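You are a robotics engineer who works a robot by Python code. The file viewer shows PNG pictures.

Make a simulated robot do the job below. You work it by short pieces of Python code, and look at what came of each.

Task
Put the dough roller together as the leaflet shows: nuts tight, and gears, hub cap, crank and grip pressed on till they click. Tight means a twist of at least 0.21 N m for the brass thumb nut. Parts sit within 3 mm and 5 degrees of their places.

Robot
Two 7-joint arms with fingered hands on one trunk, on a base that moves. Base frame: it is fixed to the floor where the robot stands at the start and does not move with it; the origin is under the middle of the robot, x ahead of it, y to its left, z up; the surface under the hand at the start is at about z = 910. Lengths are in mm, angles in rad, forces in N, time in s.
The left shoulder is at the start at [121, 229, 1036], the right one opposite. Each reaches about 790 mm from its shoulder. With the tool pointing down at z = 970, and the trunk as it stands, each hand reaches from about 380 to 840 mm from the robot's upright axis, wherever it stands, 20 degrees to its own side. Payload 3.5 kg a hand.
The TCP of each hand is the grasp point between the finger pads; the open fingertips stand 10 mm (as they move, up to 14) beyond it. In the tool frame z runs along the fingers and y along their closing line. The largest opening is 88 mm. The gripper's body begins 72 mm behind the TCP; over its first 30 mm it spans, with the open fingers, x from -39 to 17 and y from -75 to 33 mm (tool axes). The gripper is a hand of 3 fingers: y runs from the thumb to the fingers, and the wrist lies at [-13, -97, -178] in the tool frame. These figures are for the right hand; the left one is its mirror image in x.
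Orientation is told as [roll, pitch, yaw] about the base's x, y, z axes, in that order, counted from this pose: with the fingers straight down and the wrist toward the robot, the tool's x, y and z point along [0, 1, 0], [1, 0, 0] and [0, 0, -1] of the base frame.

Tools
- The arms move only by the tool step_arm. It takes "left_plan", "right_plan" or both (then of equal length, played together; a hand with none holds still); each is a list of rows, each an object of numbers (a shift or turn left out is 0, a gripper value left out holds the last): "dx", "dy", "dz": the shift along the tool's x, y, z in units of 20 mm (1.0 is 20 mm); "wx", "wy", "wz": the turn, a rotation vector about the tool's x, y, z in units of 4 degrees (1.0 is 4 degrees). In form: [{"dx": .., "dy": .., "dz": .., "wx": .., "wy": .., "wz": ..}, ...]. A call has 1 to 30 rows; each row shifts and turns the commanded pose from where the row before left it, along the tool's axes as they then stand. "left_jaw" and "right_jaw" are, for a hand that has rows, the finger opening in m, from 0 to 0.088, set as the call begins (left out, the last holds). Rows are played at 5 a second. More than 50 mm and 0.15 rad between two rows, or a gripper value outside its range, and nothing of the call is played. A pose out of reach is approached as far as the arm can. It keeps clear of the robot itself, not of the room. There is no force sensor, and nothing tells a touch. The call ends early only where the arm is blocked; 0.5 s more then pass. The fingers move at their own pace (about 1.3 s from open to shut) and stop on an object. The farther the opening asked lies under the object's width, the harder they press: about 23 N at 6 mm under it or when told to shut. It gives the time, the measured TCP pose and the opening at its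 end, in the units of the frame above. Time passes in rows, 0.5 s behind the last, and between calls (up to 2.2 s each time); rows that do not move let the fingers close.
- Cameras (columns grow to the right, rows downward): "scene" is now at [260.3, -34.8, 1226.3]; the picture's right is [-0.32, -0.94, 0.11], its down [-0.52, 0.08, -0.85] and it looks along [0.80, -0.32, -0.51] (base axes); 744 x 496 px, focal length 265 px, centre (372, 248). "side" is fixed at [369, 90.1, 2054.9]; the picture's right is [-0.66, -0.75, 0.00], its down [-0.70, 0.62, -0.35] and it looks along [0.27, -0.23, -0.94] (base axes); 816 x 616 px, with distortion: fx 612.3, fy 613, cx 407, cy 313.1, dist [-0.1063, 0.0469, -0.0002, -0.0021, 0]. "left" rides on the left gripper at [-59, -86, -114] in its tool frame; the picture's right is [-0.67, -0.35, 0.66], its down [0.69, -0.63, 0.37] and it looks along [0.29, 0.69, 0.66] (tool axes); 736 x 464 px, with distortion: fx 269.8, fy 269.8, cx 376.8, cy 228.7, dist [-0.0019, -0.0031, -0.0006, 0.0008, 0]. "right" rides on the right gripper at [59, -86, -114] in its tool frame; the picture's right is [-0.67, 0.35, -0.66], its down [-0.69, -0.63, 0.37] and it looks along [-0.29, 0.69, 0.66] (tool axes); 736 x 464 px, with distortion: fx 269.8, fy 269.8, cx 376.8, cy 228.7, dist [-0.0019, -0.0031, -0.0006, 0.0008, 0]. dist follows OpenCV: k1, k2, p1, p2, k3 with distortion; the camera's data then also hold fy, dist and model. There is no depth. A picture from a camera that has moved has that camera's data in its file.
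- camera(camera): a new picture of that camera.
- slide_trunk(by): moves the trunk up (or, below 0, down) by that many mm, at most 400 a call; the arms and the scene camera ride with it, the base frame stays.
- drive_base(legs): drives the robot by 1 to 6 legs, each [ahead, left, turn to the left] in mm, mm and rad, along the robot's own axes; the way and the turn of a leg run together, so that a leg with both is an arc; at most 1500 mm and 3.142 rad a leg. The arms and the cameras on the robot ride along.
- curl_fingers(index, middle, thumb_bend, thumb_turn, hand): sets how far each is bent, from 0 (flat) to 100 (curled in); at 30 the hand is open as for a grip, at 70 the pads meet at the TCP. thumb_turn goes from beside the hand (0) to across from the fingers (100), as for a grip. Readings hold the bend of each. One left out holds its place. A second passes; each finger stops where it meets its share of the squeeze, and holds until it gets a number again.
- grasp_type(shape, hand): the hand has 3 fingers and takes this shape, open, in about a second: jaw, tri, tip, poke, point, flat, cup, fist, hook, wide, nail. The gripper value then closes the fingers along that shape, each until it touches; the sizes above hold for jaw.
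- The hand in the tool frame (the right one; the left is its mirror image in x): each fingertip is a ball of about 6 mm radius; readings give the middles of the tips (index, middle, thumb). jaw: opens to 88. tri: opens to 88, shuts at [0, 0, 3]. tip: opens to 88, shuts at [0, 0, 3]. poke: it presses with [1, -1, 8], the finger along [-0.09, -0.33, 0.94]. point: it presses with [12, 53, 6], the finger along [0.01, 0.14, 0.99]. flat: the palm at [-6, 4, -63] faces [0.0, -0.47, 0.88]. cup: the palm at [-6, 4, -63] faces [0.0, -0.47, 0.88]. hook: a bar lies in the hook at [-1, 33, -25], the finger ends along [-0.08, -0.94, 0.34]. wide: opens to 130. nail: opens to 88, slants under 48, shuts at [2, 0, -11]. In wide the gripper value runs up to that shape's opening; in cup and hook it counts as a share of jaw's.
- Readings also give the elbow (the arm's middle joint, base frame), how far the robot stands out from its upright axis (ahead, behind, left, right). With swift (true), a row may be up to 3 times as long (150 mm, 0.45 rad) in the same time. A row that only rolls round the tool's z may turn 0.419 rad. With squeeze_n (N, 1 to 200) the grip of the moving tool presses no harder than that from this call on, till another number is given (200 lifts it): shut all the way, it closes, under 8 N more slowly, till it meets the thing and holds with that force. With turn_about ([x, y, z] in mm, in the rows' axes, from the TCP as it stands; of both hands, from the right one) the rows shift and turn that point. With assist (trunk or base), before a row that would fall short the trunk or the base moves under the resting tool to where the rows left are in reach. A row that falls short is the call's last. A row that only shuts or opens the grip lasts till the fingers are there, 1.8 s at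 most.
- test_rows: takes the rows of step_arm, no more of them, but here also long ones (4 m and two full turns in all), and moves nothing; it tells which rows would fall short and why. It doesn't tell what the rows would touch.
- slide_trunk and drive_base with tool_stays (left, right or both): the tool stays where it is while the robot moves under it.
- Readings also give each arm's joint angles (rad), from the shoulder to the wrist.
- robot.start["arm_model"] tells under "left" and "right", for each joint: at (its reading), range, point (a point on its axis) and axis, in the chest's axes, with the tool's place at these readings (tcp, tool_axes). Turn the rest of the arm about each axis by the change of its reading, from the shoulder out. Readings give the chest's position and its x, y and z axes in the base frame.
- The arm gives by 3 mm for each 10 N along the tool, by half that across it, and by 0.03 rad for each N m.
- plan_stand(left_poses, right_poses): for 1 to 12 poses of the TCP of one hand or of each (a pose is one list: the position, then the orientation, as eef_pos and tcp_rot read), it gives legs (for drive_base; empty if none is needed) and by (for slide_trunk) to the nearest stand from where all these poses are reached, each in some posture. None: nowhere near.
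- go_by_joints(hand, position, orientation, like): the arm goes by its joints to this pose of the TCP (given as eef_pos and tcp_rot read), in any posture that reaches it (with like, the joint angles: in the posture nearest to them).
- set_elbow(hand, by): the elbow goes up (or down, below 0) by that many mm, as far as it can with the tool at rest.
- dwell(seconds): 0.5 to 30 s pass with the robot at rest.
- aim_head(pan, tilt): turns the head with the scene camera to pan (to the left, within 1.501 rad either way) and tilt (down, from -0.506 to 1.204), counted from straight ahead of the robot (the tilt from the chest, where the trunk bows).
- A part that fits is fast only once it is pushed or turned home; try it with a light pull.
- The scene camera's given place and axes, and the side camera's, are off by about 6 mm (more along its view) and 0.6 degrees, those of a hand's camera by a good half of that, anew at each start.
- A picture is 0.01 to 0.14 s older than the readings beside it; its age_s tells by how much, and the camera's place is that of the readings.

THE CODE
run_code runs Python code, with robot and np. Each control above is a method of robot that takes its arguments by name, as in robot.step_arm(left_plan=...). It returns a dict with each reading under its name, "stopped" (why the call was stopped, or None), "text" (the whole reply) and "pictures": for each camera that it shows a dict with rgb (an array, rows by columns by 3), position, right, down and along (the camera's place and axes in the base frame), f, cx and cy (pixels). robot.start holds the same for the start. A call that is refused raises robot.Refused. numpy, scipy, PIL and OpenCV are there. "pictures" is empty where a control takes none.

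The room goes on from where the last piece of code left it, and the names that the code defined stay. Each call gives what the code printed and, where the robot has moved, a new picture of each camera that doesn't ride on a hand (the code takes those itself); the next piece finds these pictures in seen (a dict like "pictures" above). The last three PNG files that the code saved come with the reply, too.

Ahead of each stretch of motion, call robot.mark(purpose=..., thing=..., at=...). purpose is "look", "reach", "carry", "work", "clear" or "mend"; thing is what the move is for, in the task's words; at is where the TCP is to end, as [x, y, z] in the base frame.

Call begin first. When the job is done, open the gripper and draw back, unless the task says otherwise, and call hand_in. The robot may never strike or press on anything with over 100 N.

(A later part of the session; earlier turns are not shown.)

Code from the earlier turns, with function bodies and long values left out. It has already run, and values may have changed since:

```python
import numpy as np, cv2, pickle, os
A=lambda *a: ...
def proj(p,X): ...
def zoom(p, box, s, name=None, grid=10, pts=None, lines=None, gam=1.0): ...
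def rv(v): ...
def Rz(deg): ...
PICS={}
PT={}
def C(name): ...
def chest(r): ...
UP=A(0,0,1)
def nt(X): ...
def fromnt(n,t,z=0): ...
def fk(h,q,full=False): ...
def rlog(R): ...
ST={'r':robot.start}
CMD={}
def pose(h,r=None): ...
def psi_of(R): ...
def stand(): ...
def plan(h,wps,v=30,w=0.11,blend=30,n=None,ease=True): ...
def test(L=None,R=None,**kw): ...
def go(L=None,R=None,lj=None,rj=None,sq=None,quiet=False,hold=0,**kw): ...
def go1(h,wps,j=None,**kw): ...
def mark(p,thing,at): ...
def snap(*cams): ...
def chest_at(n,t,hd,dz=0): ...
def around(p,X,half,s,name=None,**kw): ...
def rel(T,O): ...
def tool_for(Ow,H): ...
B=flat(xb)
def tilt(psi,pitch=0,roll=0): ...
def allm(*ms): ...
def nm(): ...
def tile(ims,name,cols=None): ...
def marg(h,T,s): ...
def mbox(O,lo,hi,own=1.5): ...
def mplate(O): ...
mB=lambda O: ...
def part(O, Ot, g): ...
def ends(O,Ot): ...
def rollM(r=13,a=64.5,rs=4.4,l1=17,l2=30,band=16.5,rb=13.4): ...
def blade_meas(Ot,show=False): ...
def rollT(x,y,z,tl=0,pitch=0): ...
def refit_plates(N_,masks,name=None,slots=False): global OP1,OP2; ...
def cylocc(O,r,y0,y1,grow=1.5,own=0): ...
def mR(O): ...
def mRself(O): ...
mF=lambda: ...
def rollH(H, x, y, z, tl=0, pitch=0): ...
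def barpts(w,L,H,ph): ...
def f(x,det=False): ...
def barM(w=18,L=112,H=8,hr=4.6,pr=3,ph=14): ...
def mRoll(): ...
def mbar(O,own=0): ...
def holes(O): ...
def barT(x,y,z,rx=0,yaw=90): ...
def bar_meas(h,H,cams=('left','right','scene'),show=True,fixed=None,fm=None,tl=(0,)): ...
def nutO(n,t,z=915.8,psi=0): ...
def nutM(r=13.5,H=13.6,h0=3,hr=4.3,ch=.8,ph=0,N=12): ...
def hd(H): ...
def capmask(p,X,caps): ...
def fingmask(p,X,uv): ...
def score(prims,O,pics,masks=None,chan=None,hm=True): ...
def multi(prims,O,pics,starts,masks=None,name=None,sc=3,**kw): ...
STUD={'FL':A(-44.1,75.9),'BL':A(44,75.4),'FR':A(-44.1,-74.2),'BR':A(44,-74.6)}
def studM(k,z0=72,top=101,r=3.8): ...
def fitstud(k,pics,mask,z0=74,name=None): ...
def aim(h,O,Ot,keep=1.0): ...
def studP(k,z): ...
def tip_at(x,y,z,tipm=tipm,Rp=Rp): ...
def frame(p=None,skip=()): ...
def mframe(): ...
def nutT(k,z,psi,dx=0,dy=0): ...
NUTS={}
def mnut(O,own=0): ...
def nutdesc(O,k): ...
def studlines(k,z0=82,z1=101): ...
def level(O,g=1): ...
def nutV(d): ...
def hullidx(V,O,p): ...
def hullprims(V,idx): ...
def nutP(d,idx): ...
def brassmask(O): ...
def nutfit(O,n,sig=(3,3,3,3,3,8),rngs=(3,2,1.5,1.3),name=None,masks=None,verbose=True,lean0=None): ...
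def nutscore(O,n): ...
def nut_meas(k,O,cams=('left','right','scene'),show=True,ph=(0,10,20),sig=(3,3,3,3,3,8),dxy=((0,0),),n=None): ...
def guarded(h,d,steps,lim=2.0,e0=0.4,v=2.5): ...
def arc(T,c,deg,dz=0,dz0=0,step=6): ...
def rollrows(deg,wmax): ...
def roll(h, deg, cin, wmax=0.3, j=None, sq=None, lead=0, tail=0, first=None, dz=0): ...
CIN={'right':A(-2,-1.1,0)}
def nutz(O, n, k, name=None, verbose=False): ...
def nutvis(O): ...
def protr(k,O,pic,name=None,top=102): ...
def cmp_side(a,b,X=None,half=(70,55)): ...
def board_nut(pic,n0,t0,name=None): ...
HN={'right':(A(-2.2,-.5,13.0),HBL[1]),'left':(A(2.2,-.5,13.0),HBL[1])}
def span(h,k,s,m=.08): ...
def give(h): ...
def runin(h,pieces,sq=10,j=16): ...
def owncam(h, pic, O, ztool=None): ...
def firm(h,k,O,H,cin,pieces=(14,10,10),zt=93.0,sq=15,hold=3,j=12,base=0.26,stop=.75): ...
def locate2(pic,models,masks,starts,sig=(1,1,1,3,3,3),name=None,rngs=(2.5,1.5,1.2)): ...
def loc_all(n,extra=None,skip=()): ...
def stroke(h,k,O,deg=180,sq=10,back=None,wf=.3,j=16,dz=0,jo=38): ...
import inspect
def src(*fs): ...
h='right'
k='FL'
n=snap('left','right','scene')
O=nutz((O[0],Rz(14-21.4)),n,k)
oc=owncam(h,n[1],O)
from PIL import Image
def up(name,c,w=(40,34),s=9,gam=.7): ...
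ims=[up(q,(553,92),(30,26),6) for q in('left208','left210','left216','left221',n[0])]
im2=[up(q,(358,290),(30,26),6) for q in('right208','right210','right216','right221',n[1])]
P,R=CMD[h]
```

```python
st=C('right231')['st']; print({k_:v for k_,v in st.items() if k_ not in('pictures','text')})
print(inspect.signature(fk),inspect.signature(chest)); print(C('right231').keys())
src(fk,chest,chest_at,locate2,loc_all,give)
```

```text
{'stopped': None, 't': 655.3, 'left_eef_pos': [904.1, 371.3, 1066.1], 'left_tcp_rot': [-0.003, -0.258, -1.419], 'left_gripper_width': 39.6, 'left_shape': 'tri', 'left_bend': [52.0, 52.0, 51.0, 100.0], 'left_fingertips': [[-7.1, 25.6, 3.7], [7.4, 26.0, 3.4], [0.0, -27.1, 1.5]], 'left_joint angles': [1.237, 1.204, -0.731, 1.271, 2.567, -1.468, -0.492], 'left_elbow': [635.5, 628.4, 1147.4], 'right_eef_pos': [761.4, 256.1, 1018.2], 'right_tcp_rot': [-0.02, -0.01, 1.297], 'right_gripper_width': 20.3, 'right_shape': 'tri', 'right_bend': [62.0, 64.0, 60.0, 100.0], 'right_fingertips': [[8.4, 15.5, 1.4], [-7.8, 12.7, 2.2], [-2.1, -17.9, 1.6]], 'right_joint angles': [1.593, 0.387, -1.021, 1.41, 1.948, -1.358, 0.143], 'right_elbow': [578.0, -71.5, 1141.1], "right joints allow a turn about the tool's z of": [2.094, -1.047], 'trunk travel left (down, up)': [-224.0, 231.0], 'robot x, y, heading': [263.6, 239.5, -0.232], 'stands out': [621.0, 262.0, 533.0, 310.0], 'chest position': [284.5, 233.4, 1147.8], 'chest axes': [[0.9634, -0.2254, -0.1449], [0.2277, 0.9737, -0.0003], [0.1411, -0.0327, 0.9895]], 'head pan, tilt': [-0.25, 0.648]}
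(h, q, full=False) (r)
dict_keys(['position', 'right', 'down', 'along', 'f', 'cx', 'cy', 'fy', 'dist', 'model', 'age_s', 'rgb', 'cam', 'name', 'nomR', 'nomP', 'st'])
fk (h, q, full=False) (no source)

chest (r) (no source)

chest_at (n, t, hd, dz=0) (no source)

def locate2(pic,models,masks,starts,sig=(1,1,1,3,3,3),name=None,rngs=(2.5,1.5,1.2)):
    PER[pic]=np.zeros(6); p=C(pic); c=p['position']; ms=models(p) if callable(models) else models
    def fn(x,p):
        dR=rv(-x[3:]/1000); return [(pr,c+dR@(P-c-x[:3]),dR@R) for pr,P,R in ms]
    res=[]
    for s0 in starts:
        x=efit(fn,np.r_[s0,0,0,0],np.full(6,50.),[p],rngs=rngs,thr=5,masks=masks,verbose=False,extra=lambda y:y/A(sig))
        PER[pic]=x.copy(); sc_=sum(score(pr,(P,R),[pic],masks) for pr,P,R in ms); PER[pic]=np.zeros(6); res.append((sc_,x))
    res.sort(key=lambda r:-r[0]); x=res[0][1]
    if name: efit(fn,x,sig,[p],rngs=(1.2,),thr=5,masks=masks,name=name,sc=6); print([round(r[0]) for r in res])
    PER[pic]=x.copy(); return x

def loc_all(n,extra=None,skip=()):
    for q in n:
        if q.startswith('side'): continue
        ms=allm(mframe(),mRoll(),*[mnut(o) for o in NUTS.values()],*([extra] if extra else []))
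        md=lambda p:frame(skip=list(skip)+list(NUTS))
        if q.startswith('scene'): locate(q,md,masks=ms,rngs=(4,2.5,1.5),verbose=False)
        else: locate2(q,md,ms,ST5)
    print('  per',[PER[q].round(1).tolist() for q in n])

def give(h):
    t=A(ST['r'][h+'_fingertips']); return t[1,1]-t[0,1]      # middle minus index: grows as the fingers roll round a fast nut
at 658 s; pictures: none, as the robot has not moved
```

```python
cmdpsi={210:(130,'u'),211:(130,'g'),212:(114,'L'),213:(104,'L'),214:(94,'L'),215:(84,'slip'),216:(127,'u'),217:(127,'g'),218:(109,'curl'),219:(100,'curl'),220:(92,'curl'),221:(130,'u'),222:(130,'g'),223:(115,'curl'),224:(108,'curl'),225:(101,'curl'),226:(95,'curl'),227:(130,'u'),228:(130,'g'),229:(110,'L'),230:(102,'L'),231:(95,'L'),232:(95,'u')}
r=fk('right',np.array(st['right_joint angles'])); print(type(r),[np.shape(x) for x in r]); print(chest(st))
for i,(ps,tag) in cmdpsi.items():
    s_=C('right%d'%i)['st']; P,R=fk('right',np.array(s_['right_joint angles']))[:2]; cP,cR=chest(s_)[:2]
    Rw=cR@R; Pw=cP+cR@P; Pm,Rm=pose('right',s_)
    print(i,tag,ps,'fk %.2f'%(psi_of(Rw)-ps),'read %.2f'%(psi_of(Rm)-ps),(Pw-Pm).round(1),s_['robot x, y, heading'],s_['chest axes'][0],s_['right_joint angles'][-1])
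```

```text
<class 'tuple'> [(3,), (3, 3)]
(array([ 284.5,  233.4, 1147.8]), array([[ 0.96,  0.23,  0.14],
       [-0.23,  0.97, -0.03],
       [-0.14, -0.  ,  0.99]]))
210 u 130 fk 0.70 read 0.61 [-3.3  2.7  3.6] [263.5, 239.6, -0.232] [0.9634, -0.2255, -0.1449] -0.471
211 g 130 fk 0.57 read 0.49 [-4.5  4.1  2.7] [263.5, 239.6, -0.232] [0.9635, -0.2253, -0.1447] -0.478
212 L 114 fk 0.43 read 0.45 [-4.6  2.1  2.6] [263.5, 239.6, -0.232] [0.9635, -0.2252, -0.1445] -0.218
213 L 104 fk 0.74 read 0.77 [-1.2  2.5  2.4] [263.6, 239.6, -0.232] [0.9634, -0.2253, -0.1454] -0.037
214 L 94 fk 0.74 read 0.80 [-0.9  1.9  1.7] [263.5, 239.6, -0.232] [0.9634, -0.2253, -0.1454] 0.173
215 slip 84 fk 0.40 read 0.37 [-2.6  2.3  1. ] [263.4, 239.7, -0.23] [0.9638, -0.2252, -0.1428] 0.424
216 u 127 fk 0.38 read 0.40 [-3.2  2.   0.5] [263.5, 239.6, -0.232] [0.9634, -0.2255, -0.1448] -0.44
217 g 127 fk 0.39 read 0.40 [-3.8  1.5  2.4] [263.5, 239.6, -0.232] [0.9634, -0.2253, -0.1453] -0.429
218 curl 109 fk 0.43 read 0.41 [-3.9  2.9  1.7] [263.5, 239.6, -0.232] [0.9634, -0.2253, -0.1449] -0.126
219 curl 100 fk 0.50 read 0.64 [-3.   2.6  2.4] [263.5, 239.6, -0.232] [0.9635, -0.2254, -0.1447] 0.051
220 curl 92 fk 0.43 read 0.39 [-3.1  2.2  2.1] [263.6, 239.6, -0.232] [0.9635, -0.2254, -0.1448] 0.232
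221 u 130 fk 0.23 read 0.38 [-2.6  1.3  1.8] [263.5, 239.6, -0.232] [0.9634, -0.2256, -0.1449] -0.475
222 g 130 fk 0.15 read 0.38 [-3.1  1.5  1.9] [263.5, 239.6, -0.232] [0.9634, -0.2254, -0.1451] -0.476
223 curl 115 fk 0.34 read 0.31 [-2.7  1.7  0.7] [263.5, 239.6, -0.232] [0.9634, -0.2253, -0.1451] -0.239
224 curl 108 fk 0.49 read 0.49 [-2.5  2.2  2.6] [263.5, 239.6, -0.232] [0.9636, -0.2253, -0.1443] -0.117
225 curl 101 fk 0.39 read 0.27 [-2.5  0.7  3. ] [263.6, 239.6, -0.232] [0.9634, -0.2254, -0.1454] 0.024
226 curl 95 fk 0.43 read 0.43 [-3.4  1.6  3.8] [263.5, 239.6, -0.232] [0.9634, -0.2253, -0.1451] 0.154
227 u 130 fk 0.42 read 0.55 [-2.9  2.4  4.2] [263.5, 239.6, -0.232] [0.9634, -0.2255, -0.1449] -0.478
228 g 130 fk 0.21 read 0.15 [-5.   0.9  2.3] [263.6, 239.6, -0.232] [0.9632, -0.2254, -0.1461] -0.469
229 L 110 fk 0.58 read 0.61 [-2.4  1.   1.9] [263.5, 239.6, -0.232] [0.9634, -0.2253, -0.1452] -0.15
230 L 102 fk 0.65 read 0.82 [-2.4  2.7  2.4] [263.6, 239.6, -0.232] [0.9636, -0.2254, -0.1441] -0.01
231 L 95 fk 0.70 read 0.71 [-2.5  2.9  1.4] [263.6, 239.5, -0.232] [0.9634, -0.2254, -0.1449] 0.143
232 u 95 fk 0.42 read 0.48 [-2.3  3.3  1.2] [263.5, 239.6, -0.232] [0.9637, -0.2255, -0.1432] 0.185
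at 658 s; pictures: none, as the robot has not moved
```

```python
s0=tuple(stand())
HL=(A(1.7,-1,9.6),HN['left'][1])
TL=tool_for(nutT('FL',83.3,-56),HL)
print([(ps,marg('left',tool_for(nutT('FL',83.3,ps),HL),s0)) for ps in(-56,-80,-100)])
hovL=(TL[0]+UP*24,TL[1])
VR=(fromnt(640,270,1062),tilt(58,12))
PL,RL=CMD['left']; PR,RR=CMD['right']
Lw=[(PL,RL),(PL+(hovL[0]-PL)*.55+UP*12,RL@rv(rlog(RL.T@hovL[1])*.7)),hovL]
Rw=[(PR+(VR[0]-PR)*.5+UP*4,RR@rv(rlog(RR.T@VR[1])*.5)),(PR+(VR[0]-PR)*.85,RR@rv(rlog(RR.T@VR[1])*.85)),VR]
t_=test(L=Lw,R=Rw); print(t_[:100])
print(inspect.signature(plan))
```

```text
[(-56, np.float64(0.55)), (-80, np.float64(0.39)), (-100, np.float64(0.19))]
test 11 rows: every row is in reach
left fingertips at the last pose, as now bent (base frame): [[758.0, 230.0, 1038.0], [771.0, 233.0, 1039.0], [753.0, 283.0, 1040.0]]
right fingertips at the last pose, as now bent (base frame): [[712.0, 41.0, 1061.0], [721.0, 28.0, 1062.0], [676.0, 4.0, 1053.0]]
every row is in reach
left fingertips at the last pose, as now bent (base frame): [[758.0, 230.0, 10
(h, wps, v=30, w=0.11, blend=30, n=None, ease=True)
at 658 s; pictures: scene, side
```

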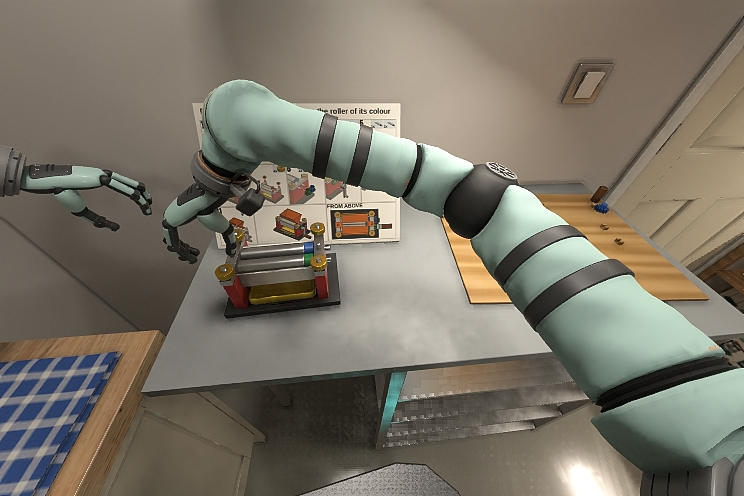

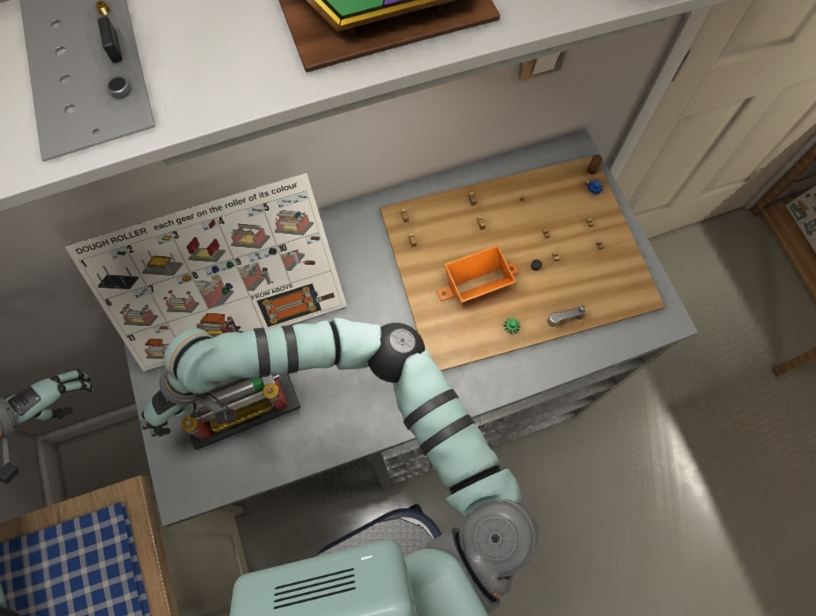

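```python
mark('reach','brass thumb nut',TL[0])
go(L=Lw[1:],R=Rw,lj=38)
h='left'; k='FL'; O=NUTS.pop('FL')
n=snap('left','right','scene')
try:
    loc_all(n,mnut(O)); O=nutz((O[0],Rz(15-21.4)),n,k); print(nutdesc(O,k),rel(pose(h),O)[0].round(1))
except Exception as e: print('fit',e)
oc=owncam(h,n[0],O); print(oc)
tile([around(C(q),O[0]+UP*6,(60,55),5,grid=0,gam=.7) for q in n[:2]],nm(),2)
```

```text
l t662 nt [ 612.1  515.2 1041.4] psi -56.0 z [-0. -0. -1.] err [ 0.2 -2.   0.8] rot [-0.1   0.14 -0.01] w 38.6 q [ 1.4  1.2 -1.   2.   2.1 -1.3  0.3] el [ 372.  813. 1173.]
r t662 nt [ 641.2  270.9 1060.8] psi 58.2 z [ 0.11  0.18 -0.98] err [ 1.2  0.9 -1.2] rot [ 0.05 -0.09  0.23] w 37.7 q [ 1.3  1.3 -0.8  2.2  1.7 -1.1  0.7] el [ 484. -112. 1161.]
['left233', 'right233', 'scene233']
  per [[0.3, 0.2, 0.5, 3.0, 5.5, -4.1], [-2.6, 0.8, 0.2, 2.2, 0.6, -6.7], [-0.8, 0.0, 0.8, 1.6, 1.0, -0.2]]
nut off [ 0.03 -0.61] z 83.2 lean x,y [0. 0.] phase 16.0 [ 2.5 -2.2 34.5]
(array([ 3.1, -1.7]), np.float64(13.8), np.float64(34.5), 30)
left233 origin (353, 236) s 5
right233 origin (221, 27) s 5
at 662 s; pictures: scene, side, v151.png
```

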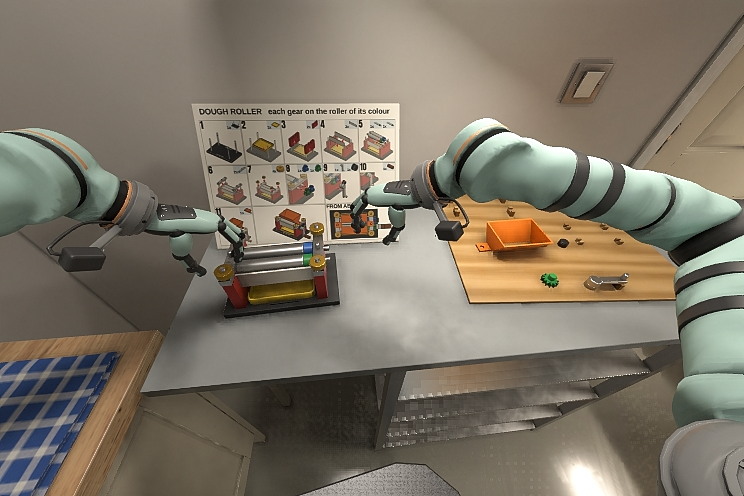

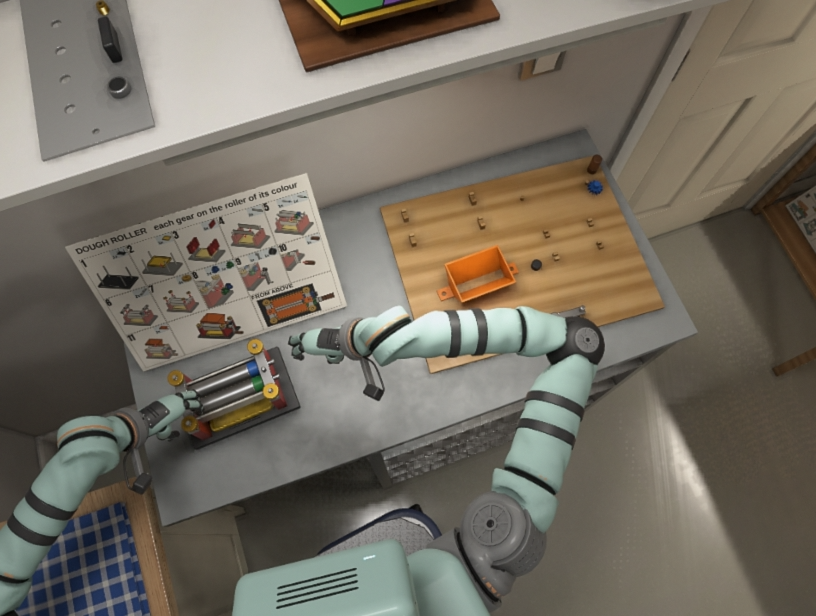

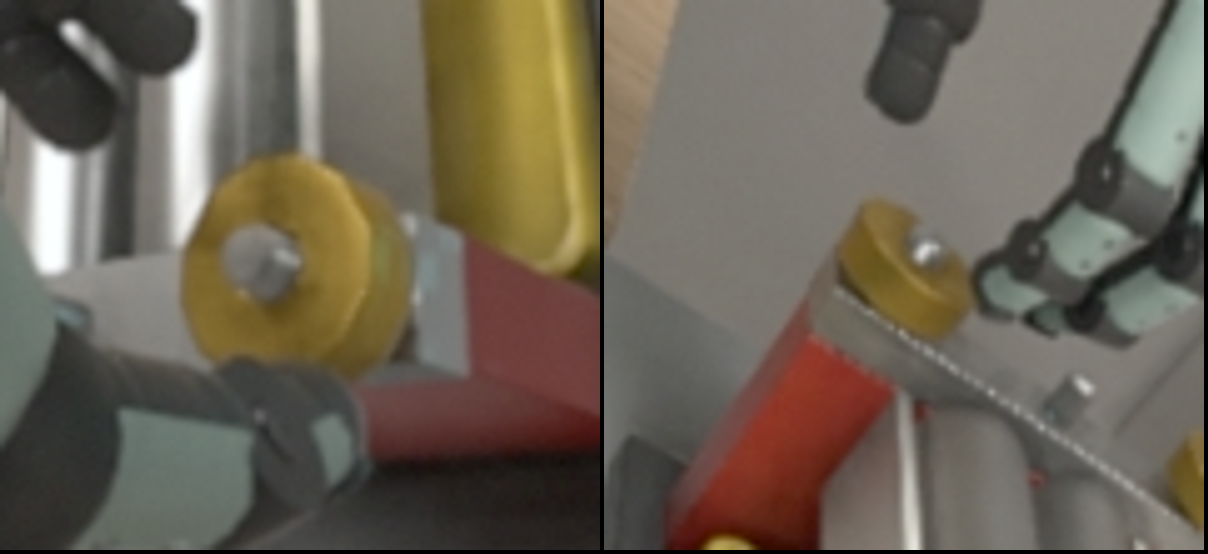

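```python
mark('work','brass thumb nut',TL[0])
firm(h,k,O,oc[0],(1.7,-1),pieces=(20,10,10),zt=93.0,sq=18,base=.05,stop=.62)
```

```text
l t665 nt [ 613.2  516.2 1016.6] psi -56.3 z [-0.   -0.01 -1.  ] err [ 0.6 -2.1  0.7] rot [-0.35  0.11 -0.29] w 19.2 q [ 1.3  1.2 -1.   2.   2.  -1.2  0.3] el [ 371.  810. 1161.]
[[-7.6, 13.5, 4.2], [7.3, 17.8, 4.0], [0.1, -16.9, 1.9]]
['left234']
(array([ 2.3, -0.2]), np.float64(14.4), np.float64(9.7), 26)
l t666 nt [ 614.3  516.  1015.4] psi -75.3 z [-0.   -0.01 -1.  ] err [ 2.2 -2.8 -0.5] rot [-0.43  0.07  0.68] w 18.6 q [ 1.3  1.1 -0.9  1.8  2.3 -1.4 -0.1] el [ 381.  801. 1150.]
['left235']
   tips [[-7.3, 14.3, 4.0], [7.2, 14.2, 3.1], [-4.9, -17.3, 2.3]] wrist give 0.63 deg side [1.4 1.  1.2] spread 5.1 (array([ 0.9, -1.8]), np.float64(13.5), np.float64(8.5), 18) (np.float64(5.27), np.float64(10.8), 25)
left234 origin (344, 235) s 5.5
left235 origin (345, 232) s 5.5
at 666 s; pictures: scene, side, v152.png
```

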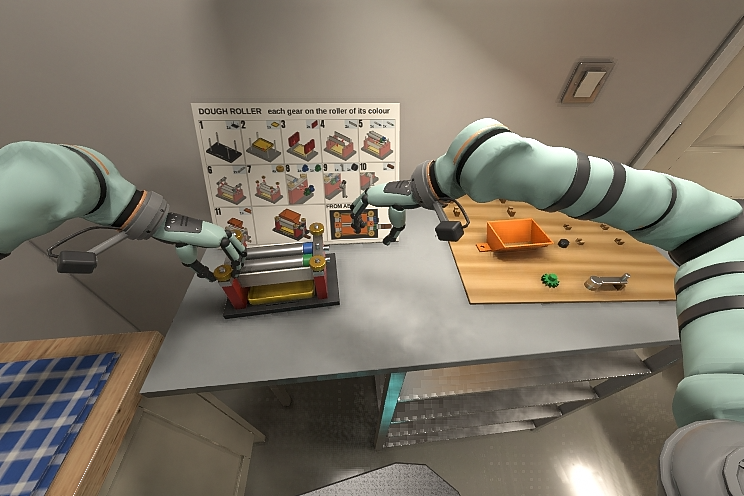

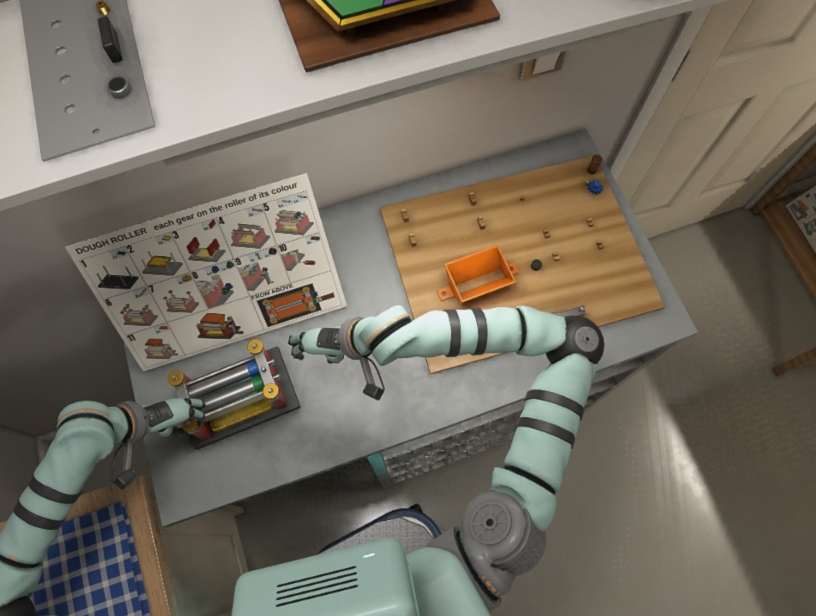

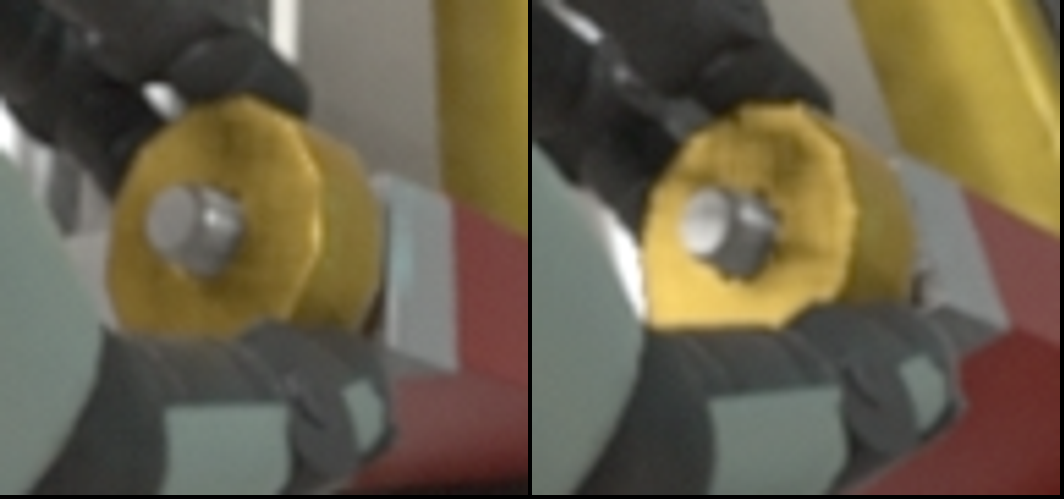

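```python
roll(h,8,CIN[h],.12); print(ST['r'][h+'_fingertips'])
P,R=CMD[h]
mark('clear','brass thumb nut',P+UP*45)
go1(h,[(P,R)],38,hold=2)
go1(h,[(P+UP*45,R)],v=14)
n=snap('left','right','scene')
try:
    loc_all(n,mnut(O)); O=nutz((O[0],Rz(12-21.4)),n,k); print(nutdesc(O,k),rel(pose(h),O)[0].round(1))
except Exception as e: print('fit',e)
NUTS['FL']=O; print(owncam(h,n[0],O))
```

```text
l t667 nt [ 612.6  516.1 1016.8] psi -83.3 z [-0.  0. -1.] err [ 0.7 -2.9  0.9] rot [0.04 0.12 0.66] w 19.0 q [ 1.3  1.1 -0.9  1.8  2.4 -1.5 -0.3] el [ 391.  792. 1146.]
[[-8.0, 14.4, 2.7], [7.8, 15.7, 3.0], [-3.7, -16.7, 2.8]]
l t668 nt [ 613.   517.4 1016.3] psi -83.7 z [-0.  0. -1.] err [ 1.  -1.5  0.4] rot [0.03 0.23 0.32] w 39.2 q [ 1.3  1.1 -0.9  1.8  2.4 -1.5 -0.3] el [ 391.  792. 1146.]
l t670 nt [ 613.1  518.4 1060. ] psi -83.6 z [-0.  0. -1.] err [ 1.2 -0.5 -0.9] rot [0.03 0.23 0.38] w 39.2 q [ 1.4  1.1 -0.9  1.7  2.5 -1.6 -0.2] el [ 398.  790. 1170.]
['left236', 'right236', 'scene236']
  per [[-0.6, 0.8, 0.1, 3.2, 2.8, -4.9], [-1.6, 1.1, 0.1, 2.4, 3.3, -7.0], [-0.9, 0.0, 0.8, 1.2, 0.7, -0.0]]
nut off [-0.09 -0.81] z 83.1 lean x,y [0. 0.] phase 8.0 [-0.2  0.4 53.2]
(array([1.9, 0.9]), np.float64(14.8), np.float64(53.2), 16)
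at 670 s; pictures: scene, side
```

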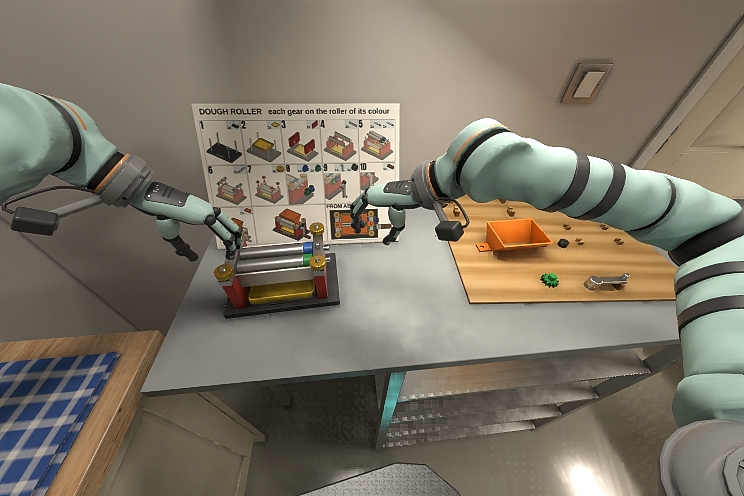

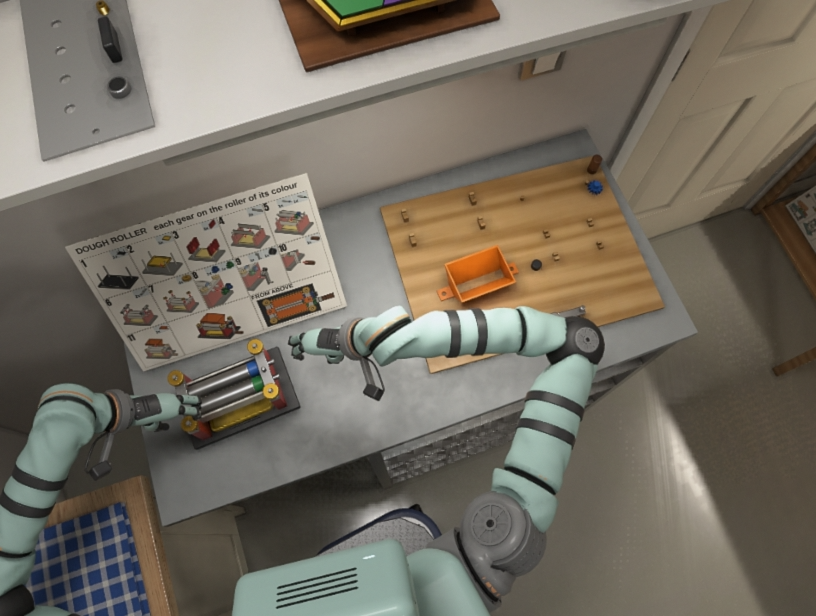

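```python
def lst(h,a,b):
    for i in range(a,b):
        try: s_=C('%s%d'%(h,i))['st']
        except Exception: continue
        P,R=pose(h,s_); X=B[1].T@(P-B[0])
        kk=min(STUD,key=lambda q:np.hypot(X[0]-STUD[q][0],X[1]-STUD[q][1]))
        if np.hypot(X[0]-STUD[kk][0],X[1]-STUD[kk][1])>15: continue
        p_,R_=fk(h,np.array(s_[h+'_joint angles']))[:2]; cR=chest(s_)[1]; t=np.array(s_[h+'_fingertips'])
        print(i,kk,'t%.0f'%s_['t'],s_[h+'_shape'],'psi %.2f fk %.2f'%(psi_of(R),psi_of(cR@R_)),'z %.1f w %.1f sp %.1f'%(X[2],s_[h+'_gripper_width'],(t[0,0]+t[1,0])/2-t[2,0]))
lst('right',119,188); print(); lst('left',165,188)
```

```text
121 BR t354 jaw psi 135.19 fk 135.19 z 122.2 w 20.7 sp -1.7
122 BR t355 jaw psi 135.13 fk 135.09 z 115.5 w 20.7 sp -1.7
123 BR t357 jaw psi 135.19 fk 135.25 z 99.6 w 20.8 sp -1.6
124 BR t361 jaw psi -44.83 fk -44.94 z 99.1 w 20.8 sp -1.2
125 BR t364 jaw psi 135.13 fk 135.02 z 99.0 w 36.1 sp -1.5
126 BR t367 jaw psi -44.72 fk -44.90 z 96.3 w 21.1 sp -4.5
127 BR t371 jaw psi 135.02 fk 135.15 z 97.0 w 38.5 sp -3.6
128 BR t374 jaw psi -44.78 fk -44.95 z 94.7 w 20.6 sp -3.2
129 BR t377 jaw psi 134.96 fk 135.03 z 96.0 w 37.5 sp -3.0
130 BR t381 jaw psi -44.72 fk -44.81 z 95.6 w 23.0 sp -2.6
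131 BR t385 jaw psi 135.36 fk 135.29 z 95.5 w 37.3 sp -1.9
132 BR t389 jaw psi -44.60 fk -44.61 z 95.3 w 22.7 sp -2.2
133 BR t393 jaw psi 135.25 fk 135.28 z 97.3 w 39.0 sp -2.3
134 BR t397 jaw psi -44.78 fk -44.77 z 94.5 w 21.9 sp -3.8
135 BR t400 jaw psi 135.48 fk 135.52 z 95.7 w 37.8 sp -2.3
136 BR t404 jaw psi -44.78 fk -44.68 z 95.4 w 20.4 sp -3.6
137 BR t407 jaw psi 135.48 fk 135.57 z 96.4 w 39.0 sp -1.6
138 BR t414 jaw psi -44.60 fk -44.52 z 95.2 w 24.1 sp -2.7
139 BR t417 jaw psi 110.44 fk 110.31 z 95.5 w 38.2 sp -2.2
140 BR t420 jaw psi 110.21 fk 110.29 z 93.2 w 15.1 sp -0.1
141 BR t422 jaw psi 80.41 fk 80.39 z 92.1 w 15.7 sp -2.0
142 BR t423 jaw psi 67.92 fk 67.99 z 90.6 w 14.3 sp -0.4
143 BR t426 jaw psi 100.18 fk 100.23 z 92.4 w 38.1 sp -1.8
144 BR t428 jaw psi 100.07 fk 100.12 z 93.5 w 13.2 sp -2.8
145 BR t430 jaw psi 75.72 fk 75.73 z 91.9 w 7.7 sp -11.6
146 BR t434 tri psi 111.30 fk 111.22 z 92.9 w 84.4 sp 0.5
147 BR t437 tri psi 111.30 fk 111.32 z 92.2 w 17.9 sp -1.5
148 BR t438 tri psi 97.60 fk 97.59 z 92.0 w 17.3 sp 1.8
149 BR t439 tri psi 87.75 fk 87.83 z 92.3 w 17.2 sp 1.8
150 BR t440 tri psi 77.72 fk 77.72 z 92.3 w 17.1 sp 1.9
151 BR t441 tri psi 67.69 fk 67.60 z 92.0 w 16.9 sp 2.8
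152 BR t442 tri psi 58.01 fk 57.95 z 93.8 w 17.0 sp -5.1
153 FR t446 tri psi 125.16 fk 125.09 z 107.2 w 41.9 sp -0.2
154 FR t449 tri psi 125.11 fk 125.02 z 91.2 w 19.1 sp -0.6
155 FR t450 tri psi 105.80 fk 105.70 z 91.9 w 17.5 sp 4.8
156 FR t451 tri psi 95.83 fk 95.84 z 91.5 w 17.0 sp 3.1
157 FR t452 tri psi 85.57 fk 85.51 z 91.9 w 16.3 sp -12.9

165 BL t480 tri psi 72.16 fk 72.15 z 97.7 w 38.4 sp -0.3
166 BL t484 tri psi -108.03 fk -108.06 z 97.1 w 23.7 sp 0.7
167 BL t488 tri psi 72.28 fk 72.15 z 98.5 w 38.2 sp -0.8
168 BL t492 tri psi -107.97 fk -108.01 z 96.4 w 22.2 sp -0.4
169 BL t495 tri psi 72.28 fk 72.27 z 96.7 w 37.3 sp -0.4
170 BL t499 tri psi -107.63 fk -107.59 z 96.8 w 22.5 sp -2.1
171 BL t502 tri psi 72.28 fk 72.20 z 96.3 w 37.9 sp 0.5
172 BL t506 tri psi -107.97 fk -108.06 z 95.7 w 22.4 sp -0.6
173 BL t509 tri psi 72.16 fk 72.08 z 95.7 w 37.2 sp -0.7
174 BL t513 tri psi -107.97 fk -108.04 z 95.7 w 21.3 sp -1.1
175 BL t516 tri psi 72.45 fk 72.41 z 95.7 w 37.4 sp -0.2
176 BL t520 tri psi -47.87 fk -47.81 z 95.4 w 21.6 sp 2.0
177 BL t522 tri psi -47.99 fk -48.02 z 92.1 w 35.4 sp -1.1
178 BL t523 tri psi -47.99 fk -48.01 z 93.2 w 21.2 sp 0.4
179 BL t525 tri psi -72.45 fk -72.60 z 93.9 w 21.2 sp 5.7
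180 BL t526 tri psi -84.37 fk -84.38 z 93.8 w 20.7 sp 4.2
181 BL t527 tri psi -94.39 fk -94.42 z 95.4 w 21.0 sp 4.6
182 BL t528 tri psi -104.65 fk -104.60 z 94.6 w 20.3 sp 2.2
183 BL t530 tri psi -58.81 fk -58.89 z 94.2 w 32.9 sp -0.5
184 BL t532 tri psi -59.04 fk -58.98 z 93.5 w 17.9 sp -0.4
185 BL t533 tri psi -76.58 fk -76.42 z 92.0 w 18.5 sp 5.4
186 BL t534 tri psi -86.37 fk -86.34 z 91.9 w 18.9 sp 4.1
187 BL t535 tri psi -96.34 fk -96.40 z 92.7 w 18.9 sp 2.8
at 670 s; pictures: none, as the robot has not moved
```

```python
print({k_:nt(v).round(1).tolist() for k_,v in PT.items()})
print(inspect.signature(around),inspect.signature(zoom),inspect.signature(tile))
import itertools
def views(X,maxd=450,minpx=0):
    out=[]
    for name in list(PICS) if 'PICS' in globals() else []:
        p=C(name); 
        d=np.linalg.norm(X-p['position'])
        if d>maxd or (X-p['position'])@p['along']<30: continue
        u=proj(p,np.array([X]))[0]
        if 10<u[0]<p['rgb'].shape[1]-10 and 10<u[1]<p['rgb'].shape[0]-10: out.append((round(d),name,u.round().tolist()))
    return sorted(out)
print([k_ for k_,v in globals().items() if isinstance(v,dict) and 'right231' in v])
```

```text
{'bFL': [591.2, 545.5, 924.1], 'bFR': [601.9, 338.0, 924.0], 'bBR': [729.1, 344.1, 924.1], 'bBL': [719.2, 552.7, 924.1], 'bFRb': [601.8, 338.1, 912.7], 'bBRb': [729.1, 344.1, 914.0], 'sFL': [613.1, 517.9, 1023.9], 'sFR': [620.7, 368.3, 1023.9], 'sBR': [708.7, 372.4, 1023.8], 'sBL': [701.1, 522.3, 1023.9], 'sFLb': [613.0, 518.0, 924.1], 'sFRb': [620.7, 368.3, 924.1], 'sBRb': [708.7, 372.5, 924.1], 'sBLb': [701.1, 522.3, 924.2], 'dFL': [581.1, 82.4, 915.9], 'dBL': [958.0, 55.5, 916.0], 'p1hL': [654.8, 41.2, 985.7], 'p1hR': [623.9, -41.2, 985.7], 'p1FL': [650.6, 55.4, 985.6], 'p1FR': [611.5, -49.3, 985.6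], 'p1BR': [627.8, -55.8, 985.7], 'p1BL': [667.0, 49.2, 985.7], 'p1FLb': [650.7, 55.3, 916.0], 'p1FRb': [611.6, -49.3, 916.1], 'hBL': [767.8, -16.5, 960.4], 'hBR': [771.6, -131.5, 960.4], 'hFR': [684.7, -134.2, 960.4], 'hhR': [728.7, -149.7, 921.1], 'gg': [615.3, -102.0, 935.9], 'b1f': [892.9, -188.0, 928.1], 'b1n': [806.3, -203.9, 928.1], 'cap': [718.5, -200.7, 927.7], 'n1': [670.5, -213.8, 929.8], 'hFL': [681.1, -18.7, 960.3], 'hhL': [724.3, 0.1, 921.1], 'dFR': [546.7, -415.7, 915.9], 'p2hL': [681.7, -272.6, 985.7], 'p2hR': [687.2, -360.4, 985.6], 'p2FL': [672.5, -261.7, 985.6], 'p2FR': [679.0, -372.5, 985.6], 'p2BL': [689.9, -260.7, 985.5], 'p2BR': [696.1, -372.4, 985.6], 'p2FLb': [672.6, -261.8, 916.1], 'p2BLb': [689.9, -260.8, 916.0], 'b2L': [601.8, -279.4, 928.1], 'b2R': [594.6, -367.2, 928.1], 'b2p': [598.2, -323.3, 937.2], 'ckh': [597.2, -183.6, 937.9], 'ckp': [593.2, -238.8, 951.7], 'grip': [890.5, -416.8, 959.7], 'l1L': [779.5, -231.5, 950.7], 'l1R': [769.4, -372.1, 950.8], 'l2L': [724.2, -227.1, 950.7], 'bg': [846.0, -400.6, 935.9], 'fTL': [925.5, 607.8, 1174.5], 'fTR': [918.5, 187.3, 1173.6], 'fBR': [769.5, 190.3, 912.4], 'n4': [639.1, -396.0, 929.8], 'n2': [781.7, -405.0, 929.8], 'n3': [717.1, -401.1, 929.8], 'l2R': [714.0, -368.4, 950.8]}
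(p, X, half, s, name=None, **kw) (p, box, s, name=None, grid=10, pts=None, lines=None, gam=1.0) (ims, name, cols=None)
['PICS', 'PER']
at 670 s; pictures: none, as the robot has not moved
```

```python
for key in('gg','bg','cap','ckh','ckp','grip','hhL','hhR'):
    print(key,views(PT[key],420)[:14])
LC=fromnt(845,395,1045)
print('leaflet',views(LC,420)[:25])
```

```text
gg [(181, 'left5', [599.0, 126.0]), (181, 'left6', [599.0, 126.0]), (181, 'left7', [600.0, 127.0]), (224, 'left8', [608.0, 175.0]), (230, 'left3', [557.0, 195.0]), (230, 'left4', [557.0, 195.0]), (296, 'left29', [542.0, 262.0]), (296, 'left30', [543.0, 262.0])]
bg [(194, 'right74', [409.0, 217.0]), (210, 'right75', [380.0, 234.0]), (223, 'right73', [384.0, 251.0]), (265, 'right120', [424.0, 219.0]), (272, 'right119', [422.0, 220.0]), (272, 'right29', [434.0, 292.0]), (274, 'right30', [430.0, 292.0]), (300, 'left74', [338.0, 96.0]), (302, 'left27', [433.0, 117.0]), (305, 'right45', [455.0, 250.0]), (306, 'left28', [440.0, 120.0]), (310, 'right44', [445.0, 252.0]), (315, 'left75', [357.0, 113.0]), (318, 'left73', [363.0, 123.0])]
cap [(150, 'left74', [668.0, 87.0]), (169, 'right29', [74.0, 282.0]), (173, 'right30', [73.0, 281.0]), (174, 'left75', [655.0, 131.0]), (175, 'right45', [197.0, 197.0]), (181, 'left73', [651.0, 154.0]), (186, 'right44', [189.0, 206.0]), (196, 'left120', [369.0, 332.0]), (200, 'left119', [370.0, 337.0]), (229, 'right5', [275.0, 25.0]), (229, 'right6', [275.0, 25.0]), (229, 'right7', [273.0, 24.0]), (241, 'right120', [150.0, 19.0]), (246, 'right59', [282.0, 72.0])]
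ckh [(139, 'left120', [576.0, 280.0]), (142, 'left119', [570.0, 285.0]), (164, 'right59', [105.0, 108.0]), (175, 'right58', [112.0, 122.0]), (263, 'left3', [652.0, 91.0]), (263, 'left4', [651.0, 91.0]), (267, 'left8', [702.0, 55.0]), (331, 'left29', [517.0, 190.0]), (331, 'left30', [517.0, 190.0])]
ckp [(136, 'right59', [226.0, 190.0]), (147, 'right58', [223.0, 197.0]), (150, 'left120', [514.0, 167.0]), (153, 'left119', [508.0, 176.0]), (354, 'left29', [493.0, 149.0]), (354, 'left30', [493.0, 150.0]), (408, 'right0', [292.0, 286.0]), (414, 'right2', [29.0, 170.0])]
grip [(225, 'right74', [462.0, 191.0]), (236, 'right75', [431.0, 209.0]), (247, 'right73', [438.0, 237.0]), (295, 'right120', [468.0, 208.0]), (297, 'right29', [469.0, 260.0]), (298, 'right30', [465.0, 260.0]), (302, 'right119', [465.0, 209.0]), (320, 'left74', [290.0, 105.0]), (329, 'left27', [414.0, 74.0]), (331, 'left28', [421.0, 77.0]), (332, 'left75', [312.0, 122.0]), (335, 'left73', [318.0, 131.0]), (336, 'right45', [485.0, 224.0]), (340, 'right44', [475.0, 226.0])]
hhL [(222, 'left5', [387.0, 248.0]), (222, 'left6', [387.0, 248.0]), (222, 'left7', [387.0, 248.0]), (261, 'left8', [421.0, 264.0]), (286, 'left3', [399.0, 258.0]), (286, 'left4', [399.0, 258.0]), (318, 'left29', [488.0, 416.0]), (318, 'left30', [489.0, 417.0])]
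hhR [(200, 'right45', [120.0, 123.0]), (201, 'left120', [376.0, 424.0]), (205, 'left119', [378.0, 429.0]), (210, 'right44', [115.0, 137.0]), (270, 'left5', [462.0, 90.0]), (270, 'left6', [462.0, 90.0]), (270, 'left7', [463.0, 90.0]), (273, 'right5', [317.0, 32.0]), (273, 'right59', [230.0, 17.0]), (273, 'right6', [317.0, 32.0]), (273, 'right7', [315.0, 31.0]), (281, 'right58', [228.0, 30.0]), (303, 'left8', [486.0, 125.0]), (305, 'right8', [283.0, 84.0])]
leaflet [(193, 'right128', [318.0, 52.0]), (194, 'right130', [316.0, 49.0]), (195, 'right124', [314.0, 57.0]), (195, 'right134', [318.0, 49.0]), (196, 'right126', [319.0, 53.0]), (196, 'right132', [320.0, 49.0]), (196, 'right136', [316.0, 50.0]), (196, 'right138', [324.0, 54.0]), (231, 'right143', [541.0, 416.0]), (234, 'right144', [543.0, 414.0]), (235, 'right148', [538.0, 405.0]), (241, 'right149', [535.0, 367.0]), (242, 'right141', [530.0, 339.0]), (246, 'right142', [519.0, 293.0]), (248, 'right150', [527.0, 331.0]), (251, 'right145', [533.0, 335.0]), (252, 'right151', [522.0, 299.0]), (255, 'right152', [515.0, 274.0]), (267, 'left24', [202.0, 448.0]), (268, 'left80', [207.0, 452.0]), (270, 'left78', [211.0, 452.0]), (271, 'right43', [513.0, 181.0]), (275, 'left77', [212.0, 444.0]), (276, 'right42', [483.0, 195.0]), (277, 'right40', [479.0, 201.0])]
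at 670 s; pictures: none, as the robot has not moved
```

```python
def ar(name,X,half,s,gam=.75): return around(C(name),X,half,s,grid=0,gam=gam)
tile([ar('left5',PT['gg']-UP*10,(50,45),5),ar('left8',PT['gg']-UP*10,(50,45),5),ar('right74',PT['bg']-UP*8,(50,45),5),ar('right75',PT['bg']-UP*8,(50,45),5),ar('left74',PT['cap']-UP*5,(50,45),5),ar('right45',PT['cap']-UP*5,(50,45),5)],nm(),3)
tile([ar('left120',(PT['ckh']+PT['ckp'])/2-UP*8,(100,110),3.6),ar('right59',(PT['ckh']+PT['ckp'])/2-UP*8,(120,110),3.6)],nm(),2)
tile([ar('right74',PT['grip']-UP*20,(60,50),5),ar('right75',PT['grip']-UP*20,(60,50),5),ar('left120',PT['cap']-UP*5,(40,50),5)],nm(),3)
```

```text
left5 origin (550, 92) s 5
left8 origin (559, 137) s 5
right74 origin (350, 176) s 5
right75 origin (323, 192) s 5
left74 origin (617, 51) s 5
right45 origin (144, 155) s 5
left120 origin (446, 115) s 3.6
right59 origin (44, 49) s 3.6
right74 origin (381, 152) s 5
right75 origin (353, 168) s 5
left120 origin (334, 282) s 5
at 670 s; pictures: v153.png, v154.png, v155.png
```

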